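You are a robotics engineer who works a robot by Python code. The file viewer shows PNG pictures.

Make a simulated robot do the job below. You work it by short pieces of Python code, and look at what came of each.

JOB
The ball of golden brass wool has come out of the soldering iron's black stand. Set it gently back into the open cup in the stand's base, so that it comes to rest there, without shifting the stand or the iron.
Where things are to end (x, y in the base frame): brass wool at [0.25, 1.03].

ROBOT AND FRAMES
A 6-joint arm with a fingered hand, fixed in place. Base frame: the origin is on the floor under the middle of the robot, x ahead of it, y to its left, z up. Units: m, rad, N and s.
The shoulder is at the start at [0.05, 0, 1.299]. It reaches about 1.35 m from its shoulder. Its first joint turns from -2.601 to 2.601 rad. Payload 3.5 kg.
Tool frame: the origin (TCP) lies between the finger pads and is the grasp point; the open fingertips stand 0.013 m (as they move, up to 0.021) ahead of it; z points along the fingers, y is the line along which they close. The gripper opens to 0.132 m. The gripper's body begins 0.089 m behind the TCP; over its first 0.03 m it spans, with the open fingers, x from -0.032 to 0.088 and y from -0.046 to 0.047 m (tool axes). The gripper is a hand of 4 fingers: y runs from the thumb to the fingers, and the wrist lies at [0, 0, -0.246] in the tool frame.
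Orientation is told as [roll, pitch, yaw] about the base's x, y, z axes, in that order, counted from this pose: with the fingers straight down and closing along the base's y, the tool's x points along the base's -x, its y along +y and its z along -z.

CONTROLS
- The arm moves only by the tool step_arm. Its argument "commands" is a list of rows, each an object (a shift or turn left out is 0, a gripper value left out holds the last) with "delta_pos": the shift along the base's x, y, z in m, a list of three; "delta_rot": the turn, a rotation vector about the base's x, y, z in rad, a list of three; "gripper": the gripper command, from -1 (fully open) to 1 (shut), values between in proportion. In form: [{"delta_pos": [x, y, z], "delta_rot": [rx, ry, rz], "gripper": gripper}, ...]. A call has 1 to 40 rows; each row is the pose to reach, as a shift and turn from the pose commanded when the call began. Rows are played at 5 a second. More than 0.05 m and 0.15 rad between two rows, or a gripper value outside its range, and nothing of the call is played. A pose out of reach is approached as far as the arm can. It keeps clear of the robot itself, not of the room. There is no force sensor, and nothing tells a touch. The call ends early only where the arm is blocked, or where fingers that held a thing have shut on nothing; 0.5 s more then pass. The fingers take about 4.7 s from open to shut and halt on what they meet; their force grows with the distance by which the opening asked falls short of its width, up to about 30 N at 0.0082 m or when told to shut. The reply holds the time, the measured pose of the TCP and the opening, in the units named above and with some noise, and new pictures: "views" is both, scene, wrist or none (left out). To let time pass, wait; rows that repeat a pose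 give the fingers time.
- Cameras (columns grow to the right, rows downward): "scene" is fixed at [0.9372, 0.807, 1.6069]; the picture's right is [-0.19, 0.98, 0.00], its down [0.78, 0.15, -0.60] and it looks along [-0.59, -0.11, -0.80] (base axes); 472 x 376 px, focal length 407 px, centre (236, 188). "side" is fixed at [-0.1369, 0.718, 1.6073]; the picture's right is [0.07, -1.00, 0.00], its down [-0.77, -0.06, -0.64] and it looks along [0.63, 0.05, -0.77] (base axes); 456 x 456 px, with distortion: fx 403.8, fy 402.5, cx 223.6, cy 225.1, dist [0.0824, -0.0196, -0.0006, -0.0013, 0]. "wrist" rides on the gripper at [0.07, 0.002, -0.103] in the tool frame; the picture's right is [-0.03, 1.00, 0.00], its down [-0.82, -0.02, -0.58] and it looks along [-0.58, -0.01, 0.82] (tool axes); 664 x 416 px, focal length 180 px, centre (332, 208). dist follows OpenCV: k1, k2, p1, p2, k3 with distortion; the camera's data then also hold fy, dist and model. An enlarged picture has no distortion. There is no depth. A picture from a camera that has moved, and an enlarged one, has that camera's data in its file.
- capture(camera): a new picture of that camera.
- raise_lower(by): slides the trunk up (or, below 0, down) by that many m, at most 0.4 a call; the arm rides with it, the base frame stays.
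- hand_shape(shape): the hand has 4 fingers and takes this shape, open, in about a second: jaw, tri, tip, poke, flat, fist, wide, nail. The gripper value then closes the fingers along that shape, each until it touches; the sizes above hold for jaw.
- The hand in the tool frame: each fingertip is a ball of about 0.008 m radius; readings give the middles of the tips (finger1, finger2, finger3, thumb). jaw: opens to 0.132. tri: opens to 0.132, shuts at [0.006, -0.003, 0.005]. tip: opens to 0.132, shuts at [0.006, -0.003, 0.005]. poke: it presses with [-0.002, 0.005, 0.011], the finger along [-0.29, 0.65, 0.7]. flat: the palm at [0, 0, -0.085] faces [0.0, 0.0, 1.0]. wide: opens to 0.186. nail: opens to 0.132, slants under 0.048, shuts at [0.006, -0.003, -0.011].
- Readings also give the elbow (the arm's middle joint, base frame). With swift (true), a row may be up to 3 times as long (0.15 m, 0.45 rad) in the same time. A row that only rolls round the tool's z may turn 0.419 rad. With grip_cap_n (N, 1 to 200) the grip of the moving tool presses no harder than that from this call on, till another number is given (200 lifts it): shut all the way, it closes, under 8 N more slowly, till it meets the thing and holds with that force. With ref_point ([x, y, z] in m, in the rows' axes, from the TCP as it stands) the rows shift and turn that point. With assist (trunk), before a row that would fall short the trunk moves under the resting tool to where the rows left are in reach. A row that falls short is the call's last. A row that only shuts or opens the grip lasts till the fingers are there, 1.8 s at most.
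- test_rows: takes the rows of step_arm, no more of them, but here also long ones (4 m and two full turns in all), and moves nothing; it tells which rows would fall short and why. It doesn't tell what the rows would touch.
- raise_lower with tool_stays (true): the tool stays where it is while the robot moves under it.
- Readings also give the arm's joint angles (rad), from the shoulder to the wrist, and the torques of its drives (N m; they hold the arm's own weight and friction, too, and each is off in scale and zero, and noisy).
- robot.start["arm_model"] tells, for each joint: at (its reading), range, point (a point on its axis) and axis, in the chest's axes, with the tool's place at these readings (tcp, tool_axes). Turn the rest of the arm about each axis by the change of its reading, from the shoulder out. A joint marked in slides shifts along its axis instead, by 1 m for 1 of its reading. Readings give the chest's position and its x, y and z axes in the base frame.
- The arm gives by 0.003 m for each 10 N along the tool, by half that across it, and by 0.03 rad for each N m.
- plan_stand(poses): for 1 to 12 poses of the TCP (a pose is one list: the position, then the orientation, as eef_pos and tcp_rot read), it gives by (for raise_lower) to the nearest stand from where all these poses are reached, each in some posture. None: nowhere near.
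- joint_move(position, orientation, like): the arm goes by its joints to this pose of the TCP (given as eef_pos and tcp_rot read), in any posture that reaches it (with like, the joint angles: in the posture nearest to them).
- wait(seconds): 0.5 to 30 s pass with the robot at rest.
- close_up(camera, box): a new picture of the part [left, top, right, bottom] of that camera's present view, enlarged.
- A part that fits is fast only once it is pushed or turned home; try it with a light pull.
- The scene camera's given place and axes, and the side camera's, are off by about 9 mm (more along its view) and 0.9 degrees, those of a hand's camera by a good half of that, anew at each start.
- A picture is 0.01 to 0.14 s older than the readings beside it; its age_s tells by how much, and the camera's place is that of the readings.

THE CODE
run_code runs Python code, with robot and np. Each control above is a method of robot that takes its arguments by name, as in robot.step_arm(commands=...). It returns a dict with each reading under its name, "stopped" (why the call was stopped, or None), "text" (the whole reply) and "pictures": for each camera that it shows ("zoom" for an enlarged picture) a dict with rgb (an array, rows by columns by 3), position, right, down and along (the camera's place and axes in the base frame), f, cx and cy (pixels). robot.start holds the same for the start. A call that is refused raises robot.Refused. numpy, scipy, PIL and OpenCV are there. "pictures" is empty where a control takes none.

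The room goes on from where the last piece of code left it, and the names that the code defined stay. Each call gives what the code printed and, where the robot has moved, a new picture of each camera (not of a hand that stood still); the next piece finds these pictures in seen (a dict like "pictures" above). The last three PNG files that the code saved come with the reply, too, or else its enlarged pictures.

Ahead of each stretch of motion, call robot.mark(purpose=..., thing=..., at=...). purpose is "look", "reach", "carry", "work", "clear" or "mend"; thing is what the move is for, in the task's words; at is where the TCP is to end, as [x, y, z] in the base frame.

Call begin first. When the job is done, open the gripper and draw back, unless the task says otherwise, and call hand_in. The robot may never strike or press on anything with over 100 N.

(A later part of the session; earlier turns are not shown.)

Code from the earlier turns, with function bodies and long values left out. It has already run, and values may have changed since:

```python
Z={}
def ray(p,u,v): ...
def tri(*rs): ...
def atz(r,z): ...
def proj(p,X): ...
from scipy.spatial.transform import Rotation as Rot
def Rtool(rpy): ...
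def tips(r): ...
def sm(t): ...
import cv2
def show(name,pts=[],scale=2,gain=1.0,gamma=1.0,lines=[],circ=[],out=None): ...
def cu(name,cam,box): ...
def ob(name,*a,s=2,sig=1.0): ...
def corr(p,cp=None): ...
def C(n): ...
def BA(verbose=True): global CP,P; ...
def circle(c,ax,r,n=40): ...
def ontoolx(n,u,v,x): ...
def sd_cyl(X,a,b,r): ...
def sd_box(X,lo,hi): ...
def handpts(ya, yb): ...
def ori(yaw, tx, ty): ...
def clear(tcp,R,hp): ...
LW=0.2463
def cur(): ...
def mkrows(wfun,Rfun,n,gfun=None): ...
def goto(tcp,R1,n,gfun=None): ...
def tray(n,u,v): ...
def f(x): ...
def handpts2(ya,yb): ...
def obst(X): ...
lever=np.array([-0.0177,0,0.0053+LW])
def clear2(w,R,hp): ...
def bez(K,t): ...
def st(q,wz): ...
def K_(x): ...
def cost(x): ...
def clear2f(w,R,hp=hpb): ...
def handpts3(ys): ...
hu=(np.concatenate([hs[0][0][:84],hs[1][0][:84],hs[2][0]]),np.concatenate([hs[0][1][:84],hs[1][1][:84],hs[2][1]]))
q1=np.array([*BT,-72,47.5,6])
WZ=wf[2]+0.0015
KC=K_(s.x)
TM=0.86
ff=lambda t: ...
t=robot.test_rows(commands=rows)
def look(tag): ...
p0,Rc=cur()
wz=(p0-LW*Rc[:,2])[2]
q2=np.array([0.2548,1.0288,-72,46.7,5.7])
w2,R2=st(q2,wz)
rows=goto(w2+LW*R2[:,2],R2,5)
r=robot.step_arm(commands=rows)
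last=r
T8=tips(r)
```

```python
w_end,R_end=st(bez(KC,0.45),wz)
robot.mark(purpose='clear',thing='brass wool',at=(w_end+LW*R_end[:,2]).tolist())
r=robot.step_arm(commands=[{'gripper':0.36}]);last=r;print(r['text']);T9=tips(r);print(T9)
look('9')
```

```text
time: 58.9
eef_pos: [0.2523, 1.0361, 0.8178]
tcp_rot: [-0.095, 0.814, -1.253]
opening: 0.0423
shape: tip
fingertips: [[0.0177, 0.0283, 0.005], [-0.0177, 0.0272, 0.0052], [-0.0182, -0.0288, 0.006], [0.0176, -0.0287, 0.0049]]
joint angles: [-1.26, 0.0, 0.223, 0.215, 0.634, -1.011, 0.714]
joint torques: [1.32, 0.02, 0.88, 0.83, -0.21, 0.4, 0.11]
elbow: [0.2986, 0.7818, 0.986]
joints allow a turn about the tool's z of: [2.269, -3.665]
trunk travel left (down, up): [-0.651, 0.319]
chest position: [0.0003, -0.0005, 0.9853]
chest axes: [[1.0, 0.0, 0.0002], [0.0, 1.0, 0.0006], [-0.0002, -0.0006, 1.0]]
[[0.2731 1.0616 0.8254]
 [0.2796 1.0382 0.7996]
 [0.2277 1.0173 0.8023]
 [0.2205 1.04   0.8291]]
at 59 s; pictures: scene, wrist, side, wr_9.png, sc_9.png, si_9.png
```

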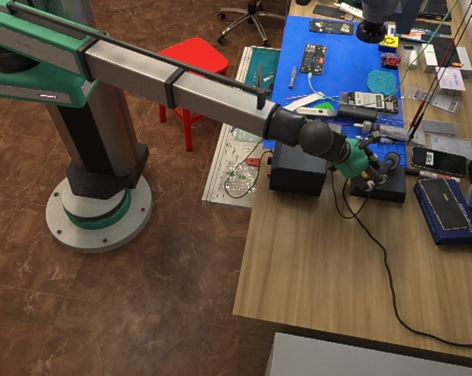

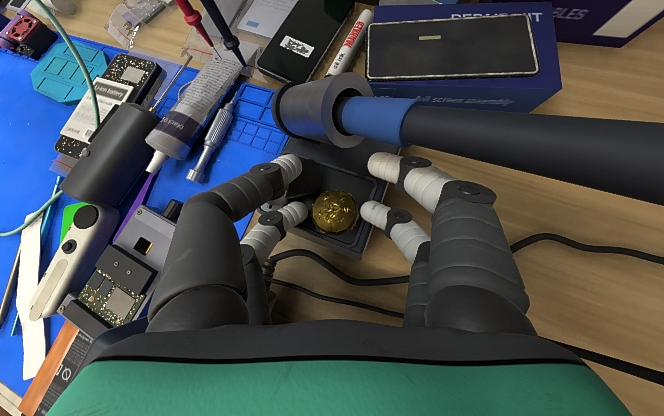

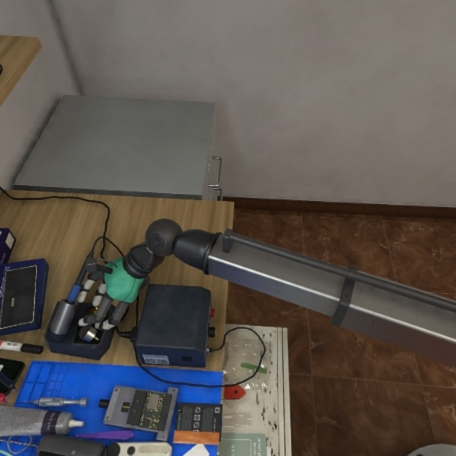

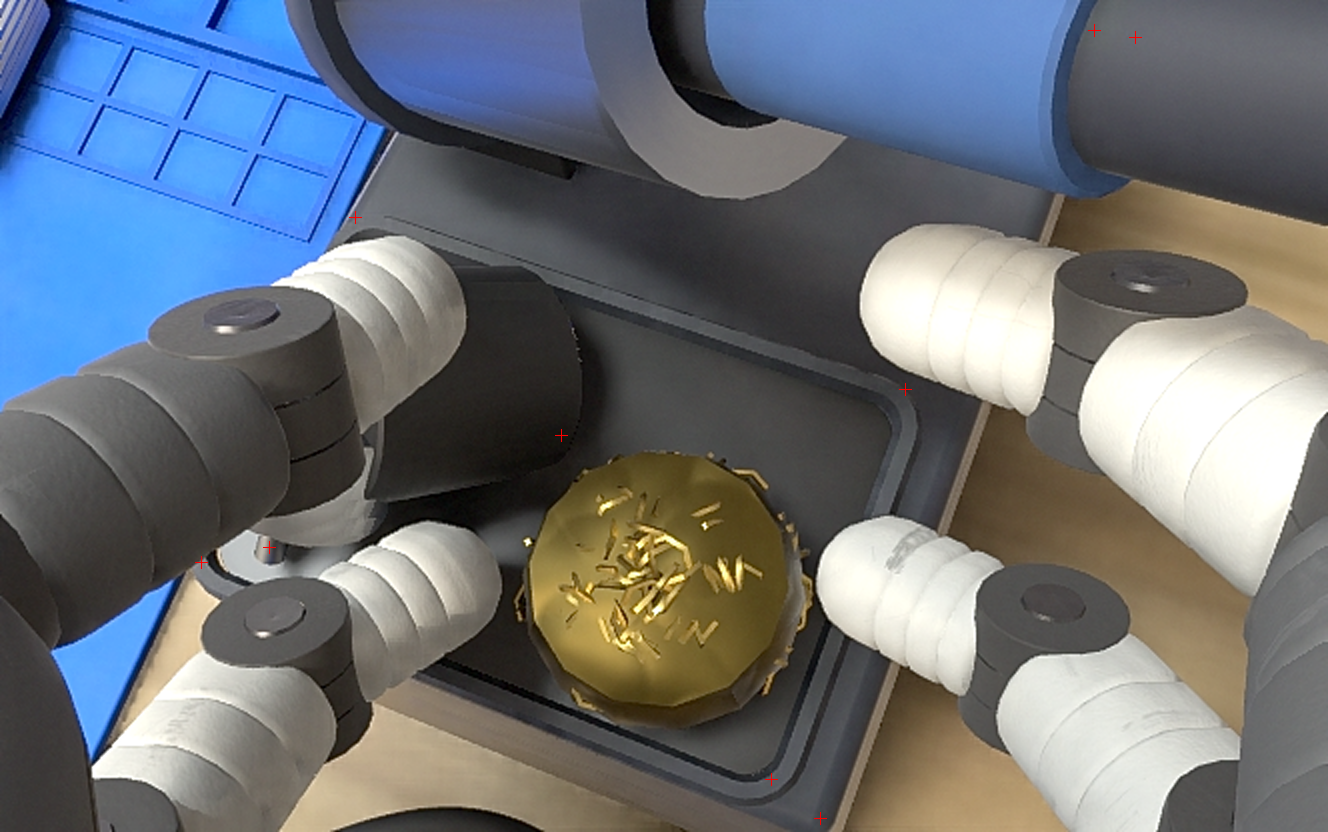

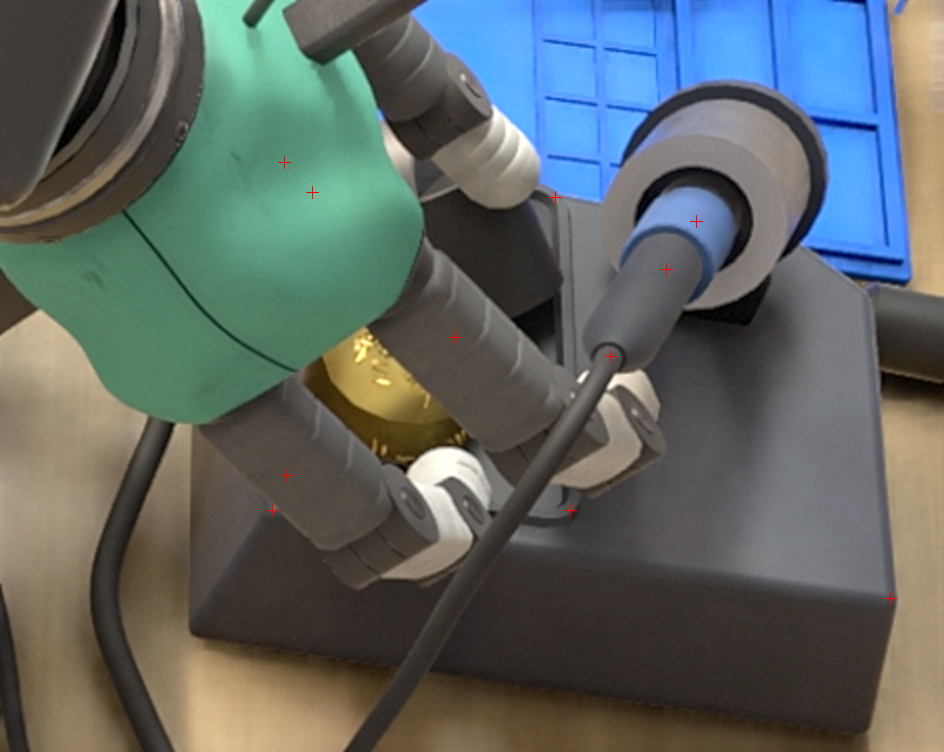

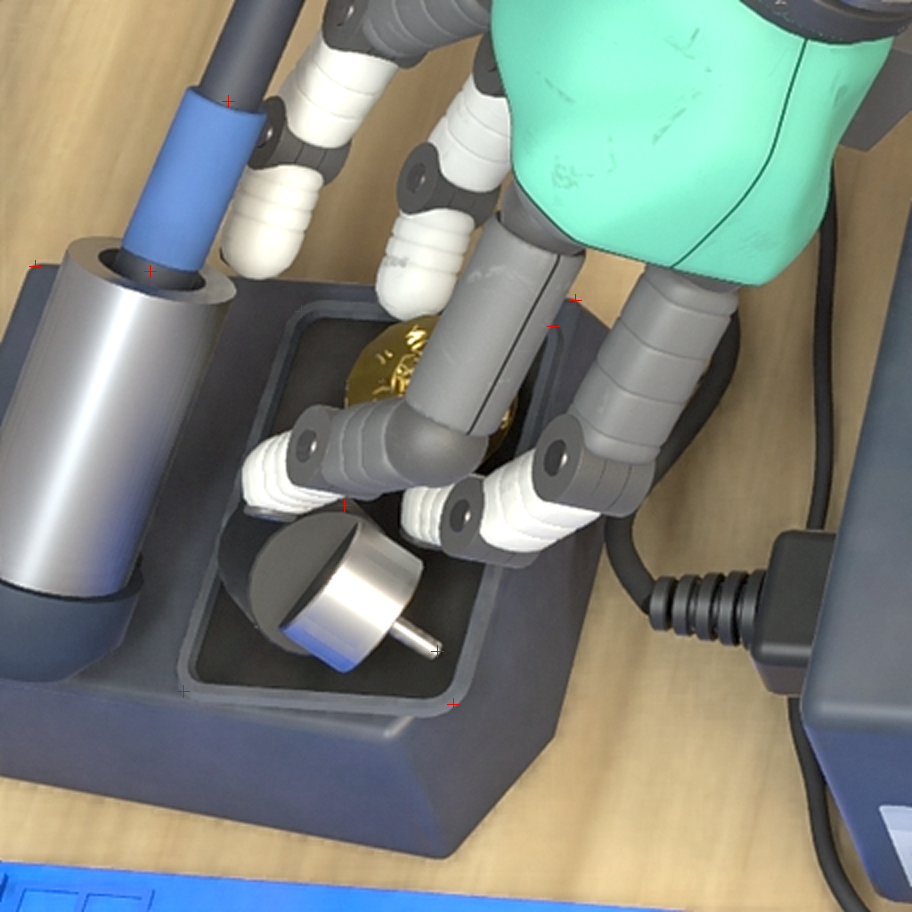

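```python
p0,Rc=cur();w0=p0-LW*Rc[:,2];wz=w0[2]
ballc=atz(ray(C('wr_9'),660/2,579/2),0.7895+0.0158);print('ball',ballc)
qn=np.r_[(w0+Rc@lever)[:2],np.degrees(last['tcp_rot'][2]),np.degrees(last['tcp_rot'][1]),-np.degrees(last['tcp_rot'][0])]
print(qn,Rot.from_matrix(st(qn,wz)[1]@Rc.T).magnitude())
def back(t): return bez(KC,t)+(qn-q1)*np.clip(1-(1-t)/0.08,0,1)
ho=handpts3([0.029]*4)
for t in np.r_[np.linspace(1,0.96,9),np.linspace(0.94,0.45,18)]:
    w,R=st(back(t),wz);c=clear2(w,R,ho);X=w+LW*R[:,2]+ho[0]@R.T
    c['ball']=round(float((sd_cyl(X,[*ballc[:2],0.789],[*ballc[:2],0.807],0.0168)-ho[1]).min()),4)
    print(round(t,3),w+R@lever,sorted(c.items(),key=lambda a:a[1])[:4],'open:',min(clear2(w,R,handpts3([0.074]*4)).values()))
```

```text
ball [0.2546 1.0255 0.8053]
[  0.2544   1.028  -71.7916  46.6388   5.4431] 2.922055465871042e-17
1.0 [0.2544 1.028  0.8013] [('stand', -0.0004), ('post', 0.003), ('ball', 0.0034), ('knob', 0.0044)] open: 0.0024
0.995 [0.2559 1.0263 0.8038] [('stand', 0.0021), ('ball', 0.0026), ('post', 0.006), ('knob', 0.0068)] open: 0.0026
0.99 [0.2575 1.0246 0.8062] [('ball', 0.002), ('stand', 0.0046), ('station', 0.0072), ('plug', 0.0088)] open: 0.0032
0.985 [0.259  1.0228 0.8087] [('ball', 0.0021), ('stand', 0.007), ('station', 0.0071), ('plug', 0.0097)] open: 0.004
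0.98 [0.2606 1.0211 0.8111] [('ball', 0.0029), ('station', 0.0076), ('stand', 0.0096), ('plug', 0.0106)] open: 0.0047
0.975 [0.2622 1.0194 0.8135] [('ball', 0.0043), ('station', 0.0082), ('plug', 0.0117), ('stand', 0.0122)] open: 0.0059
0.97 [0.2637 1.0178 0.8158] [('ball', 0.0061), ('station', 0.0092), ('plug', 0.0128), ('blue', 0.013)] open: 0.0076
0.965 [0.2653 1.0161 0.8182] [('ball', 0.008), ('station', 0.0104), ('blue', 0.0122), ('plug', 0.0139)] open: 0.0096
0.96 [0.267  1.0145 0.8205] [('ball', 0.0102), ('station', 0.0115), ('blue', 0.0116), ('handle', 0.0136)] open: 0.0115
0.94 [0.2735 1.0081 0.8294] [('handle', 0.012), ('blue', 0.0121), ('station', 0.0167), ('ball', 0.0196)] open: 0.0114
0.911 [0.2832 0.9994 0.841 ] [('handle', 0.0122), ('station', 0.0164), ('cord', 0.022), ('blue', 0.0244)] open: 0.0024
0.882 [0.2929 0.9911 0.8504] [('handle', 0.0147), ('station', 0.018), ('cord', 0.0205), ('blue', 0.0397)] open: -0.0045
0.854 [0.303  0.9833 0.8585] [('handle', 0.0179), ('cord', 0.0196), ('station', 0.0202), ('blue', 0.0553)] open: -0.0105
0.825 [0.3133 0.9759 0.8652] [('cord', 0.0182), ('handle', 0.0214), ('station', 0.0223), ('blue', 0.0701)] open: -0.0097
0.796 [0.3239 0.9689 0.8705] [('cord', 0.0184), ('station', 0.024), ('handle', 0.0271), ('blue', 0.0808)] open: -0.0057
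0.767 [0.3347 0.9622 0.8746] [('cord', 0.0226), ('station', 0.0255), ('handle', 0.0366), ('blue', 0.0914)] open: 0.0073
0.738 [0.3457 0.9559 0.8775] [('cord', 0.0261), ('station', 0.0274), ('handle', 0.0476), ('blue', 0.1019)] open: 0.0206
0.709 [0.3569 0.9499 0.8793] [('cord', 0.0308), ('station', 0.0321), ('handle', 0.0592), ('stand', 0.111)] open: 0.0257
0.681 [0.3682 0.9441 0.8801] [('cord', 0.0377), ('station', 0.0386), ('handle', 0.071), ('table', 0.113)] open: 0.0264
0.652 [0.3796 0.9386 0.88  ] [('station', 0.0458), ('cord', 0.046), ('handle', 0.0828), ('table', 0.1129)] open: 0.0266
0.623 [0.3911 0.9333 0.8791] [('station', 0.0537), ('cord', 0.0552), ('handle', 0.0901), ('table', 0.1121)] open: 0.0291
0.594 [0.4027 0.9282 0.8775] [('station', 0.0623), ('cord', 0.0649), ('handle', 0.0978), ('table', 0.1105)] open: 0.0341
0.565 [0.4143 0.9232 0.8753] [('station', 0.0712), ('cord', 0.0747), ('handle', 0.106), ('table', 0.1083)] open: 0.0409
0.536 [0.4259 0.9185 0.8726] [('station', 0.0806), ('cord', 0.084), ('table', 0.1057), ('handle', 0.1147)] open: 0.0491
0.508 [0.4376 0.9138 0.8696] [('cord', 0.0889), ('station', 0.0902), ('table', 0.1026), ('handle', 0.1237)] open: 0.058
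0.479 [0.4492 0.9093 0.8662] [('cord', 0.0944), ('table', 0.0992), ('station', 0.1001), ('handle', 0.1331)] open: 0.0676
0.45 [0.4607 0.9049 0.8626] [('table', 0.0956), ('cord', 0.1004), ('station', 0.1102), ('handle', 0.1428)] open: 0.0777
at 59 s; pictures: none, as the robot has not moved
```

```python
n=36
tt=lambda u:1-0.55*sm(u)**1.6
def back2(t):
    q=back(t).copy();b=np.sin(np.pi*np.clip((1-t)/0.03,0,1));q[:2]-=0.001*b*np.array([0.95,0.31]);return q
us=[(i+1)/n for i in range(n)];u0=max(u for u in us if tt(u)>0.78)
rows=mkrows(lambda u:st(back2(tt(u)),wz)[0],lambda u:st(back2(tt(u)),wz)[1],n,lambda u:max(-1.0,0.36-1.36*np.clip((u-u0)/(1-u0),0,1)))
t=robot.test_rows(commands=rows);print(t['text'])
if t['text'].startswith('every'):
    r=robot.step_arm(commands=rows);last=r;print(r['text'])
    cu('sc_e','scene',[335,135,425,215]);cu('si_e','side',[35,275,130,370])
    for n_ in ['sc_e','si_e']:
        c=C(n_);show(n_,[proj(c,P[k]) for k in ['rimA','rimB','rimC','rimD','b_top','b_top2','mouth','ironend','bluetop','pin']],gain=1.4,gamma=0.8)
```

```text
every row is in reach
fingertips at the last pose, as now bent (base frame): [[0.483, 0.93, 0.894], [0.486, 0.914, 0.862], [0.434, 0.894, 0.864], [0.429, 0.909, 0.896]]
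time: 66.6
eef_pos: [0.4598, 0.9073, 0.8815]
tcp_rot: [-0.079, 1.128, -1.268]
opening: 0.1319
shape: tip
fingertips: [[0.0174, 0.0739, 0.0043], [-0.018, 0.0733, 0.0048], [-0.0181, -0.0747, 0.0054], [0.018, -0.0738, 0.0054]]
joint angles: [-0.956, 0.0, 0.192, 0.185, 1.061, -1.065, 0.302]
joint torques: [-0.5, 0.02, 0.19, 0.12, 0.79, 0.25, 0.08]
elbow: [0.4881, 0.6214, 0.9875]
joints allow a turn about the tool's z of: [2.618, -3.316]
trunk travel left (down, up): [-0.651, 0.319]
chest position: [-0.0004, 0.0012, 0.9879]
chest axes: [[1.0, 0.0, 0.0], [0.0, 1.0, 0.0], [0.0, 0.0, 1.0]]
at 67 s; pictures: scene, wrist, side, sc_e.png, si_e.png
```

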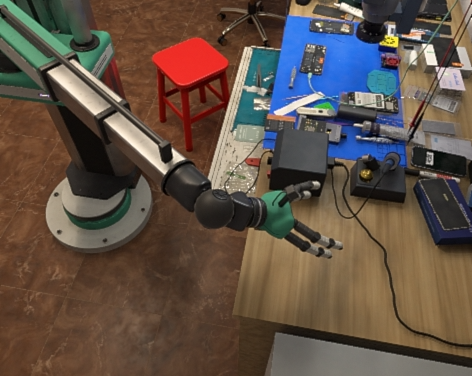

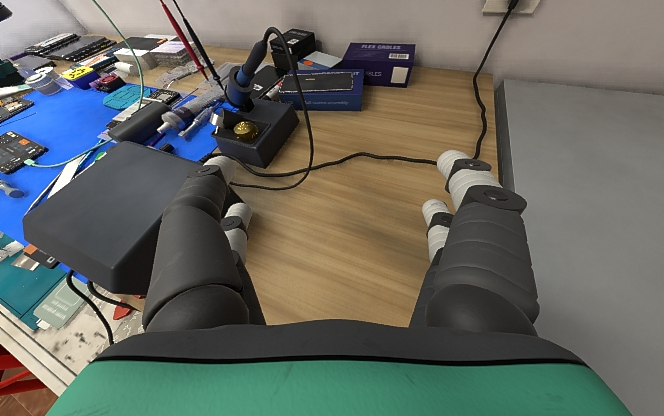

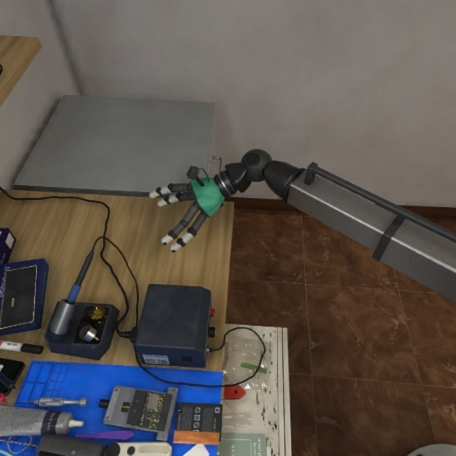

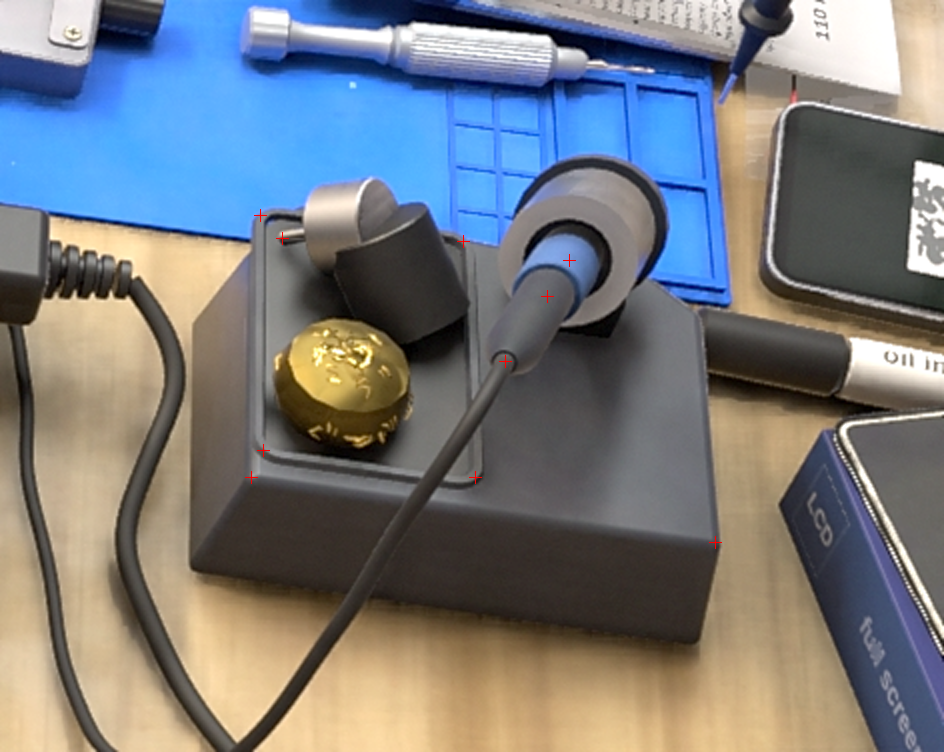

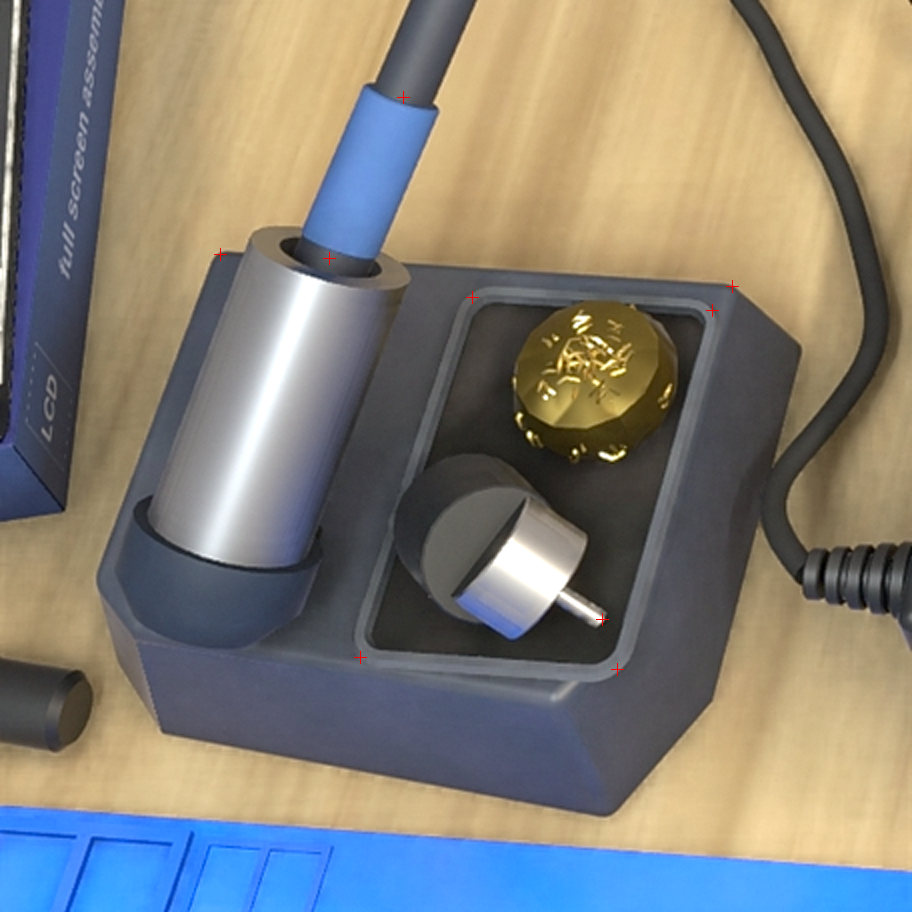

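```python
print('ball top',tri(ray(C('sc_e'),345/2,358/2),ray(C('si_e'),588/2,360/2)))
for a,b,box in [('sc_stand','sc_e',(240,70,370,330)),('si_stand','si_e',(40,20,230,400))]:
    A=cv2.cvtColor(Z[a]['rgb'],cv2.COLOR_RGB2GRAY)[box[1]:box[3],box[0]:box[2]].astype(np.float32);B=cv2.cvtColor(Z[b]['rgb'],cv2.COLOR_RGB2GRAY)[box[1]:box[3],box[0]:box[2]].astype(np.float32)
    print(a,cv2.findTransformECC(A,B,np.eye(2,3,dtype=np.float32),cv2.MOTION_EUCLIDEAN))
```

```text
ball top (array([0.2531, 1.0262, 0.8076]), [0.0004661358495837916, 0.0004661358495839321])
sc_stand (0.9982073151208218, array([[ 1.    ,  0.0004, -0.0155],
       [-0.0004,  1.    ,  0.0396]], dtype=float32))
si_stand (0.9991443611044927, array([[ 1.    , -0.0001,  0.0303],
       [ 0.0001,  1.    , -0.0638]], dtype=float32))
at 67 s; pictures: none, as the robot has not moved
```

Request:
hand_in()

```text
Handed in.
```

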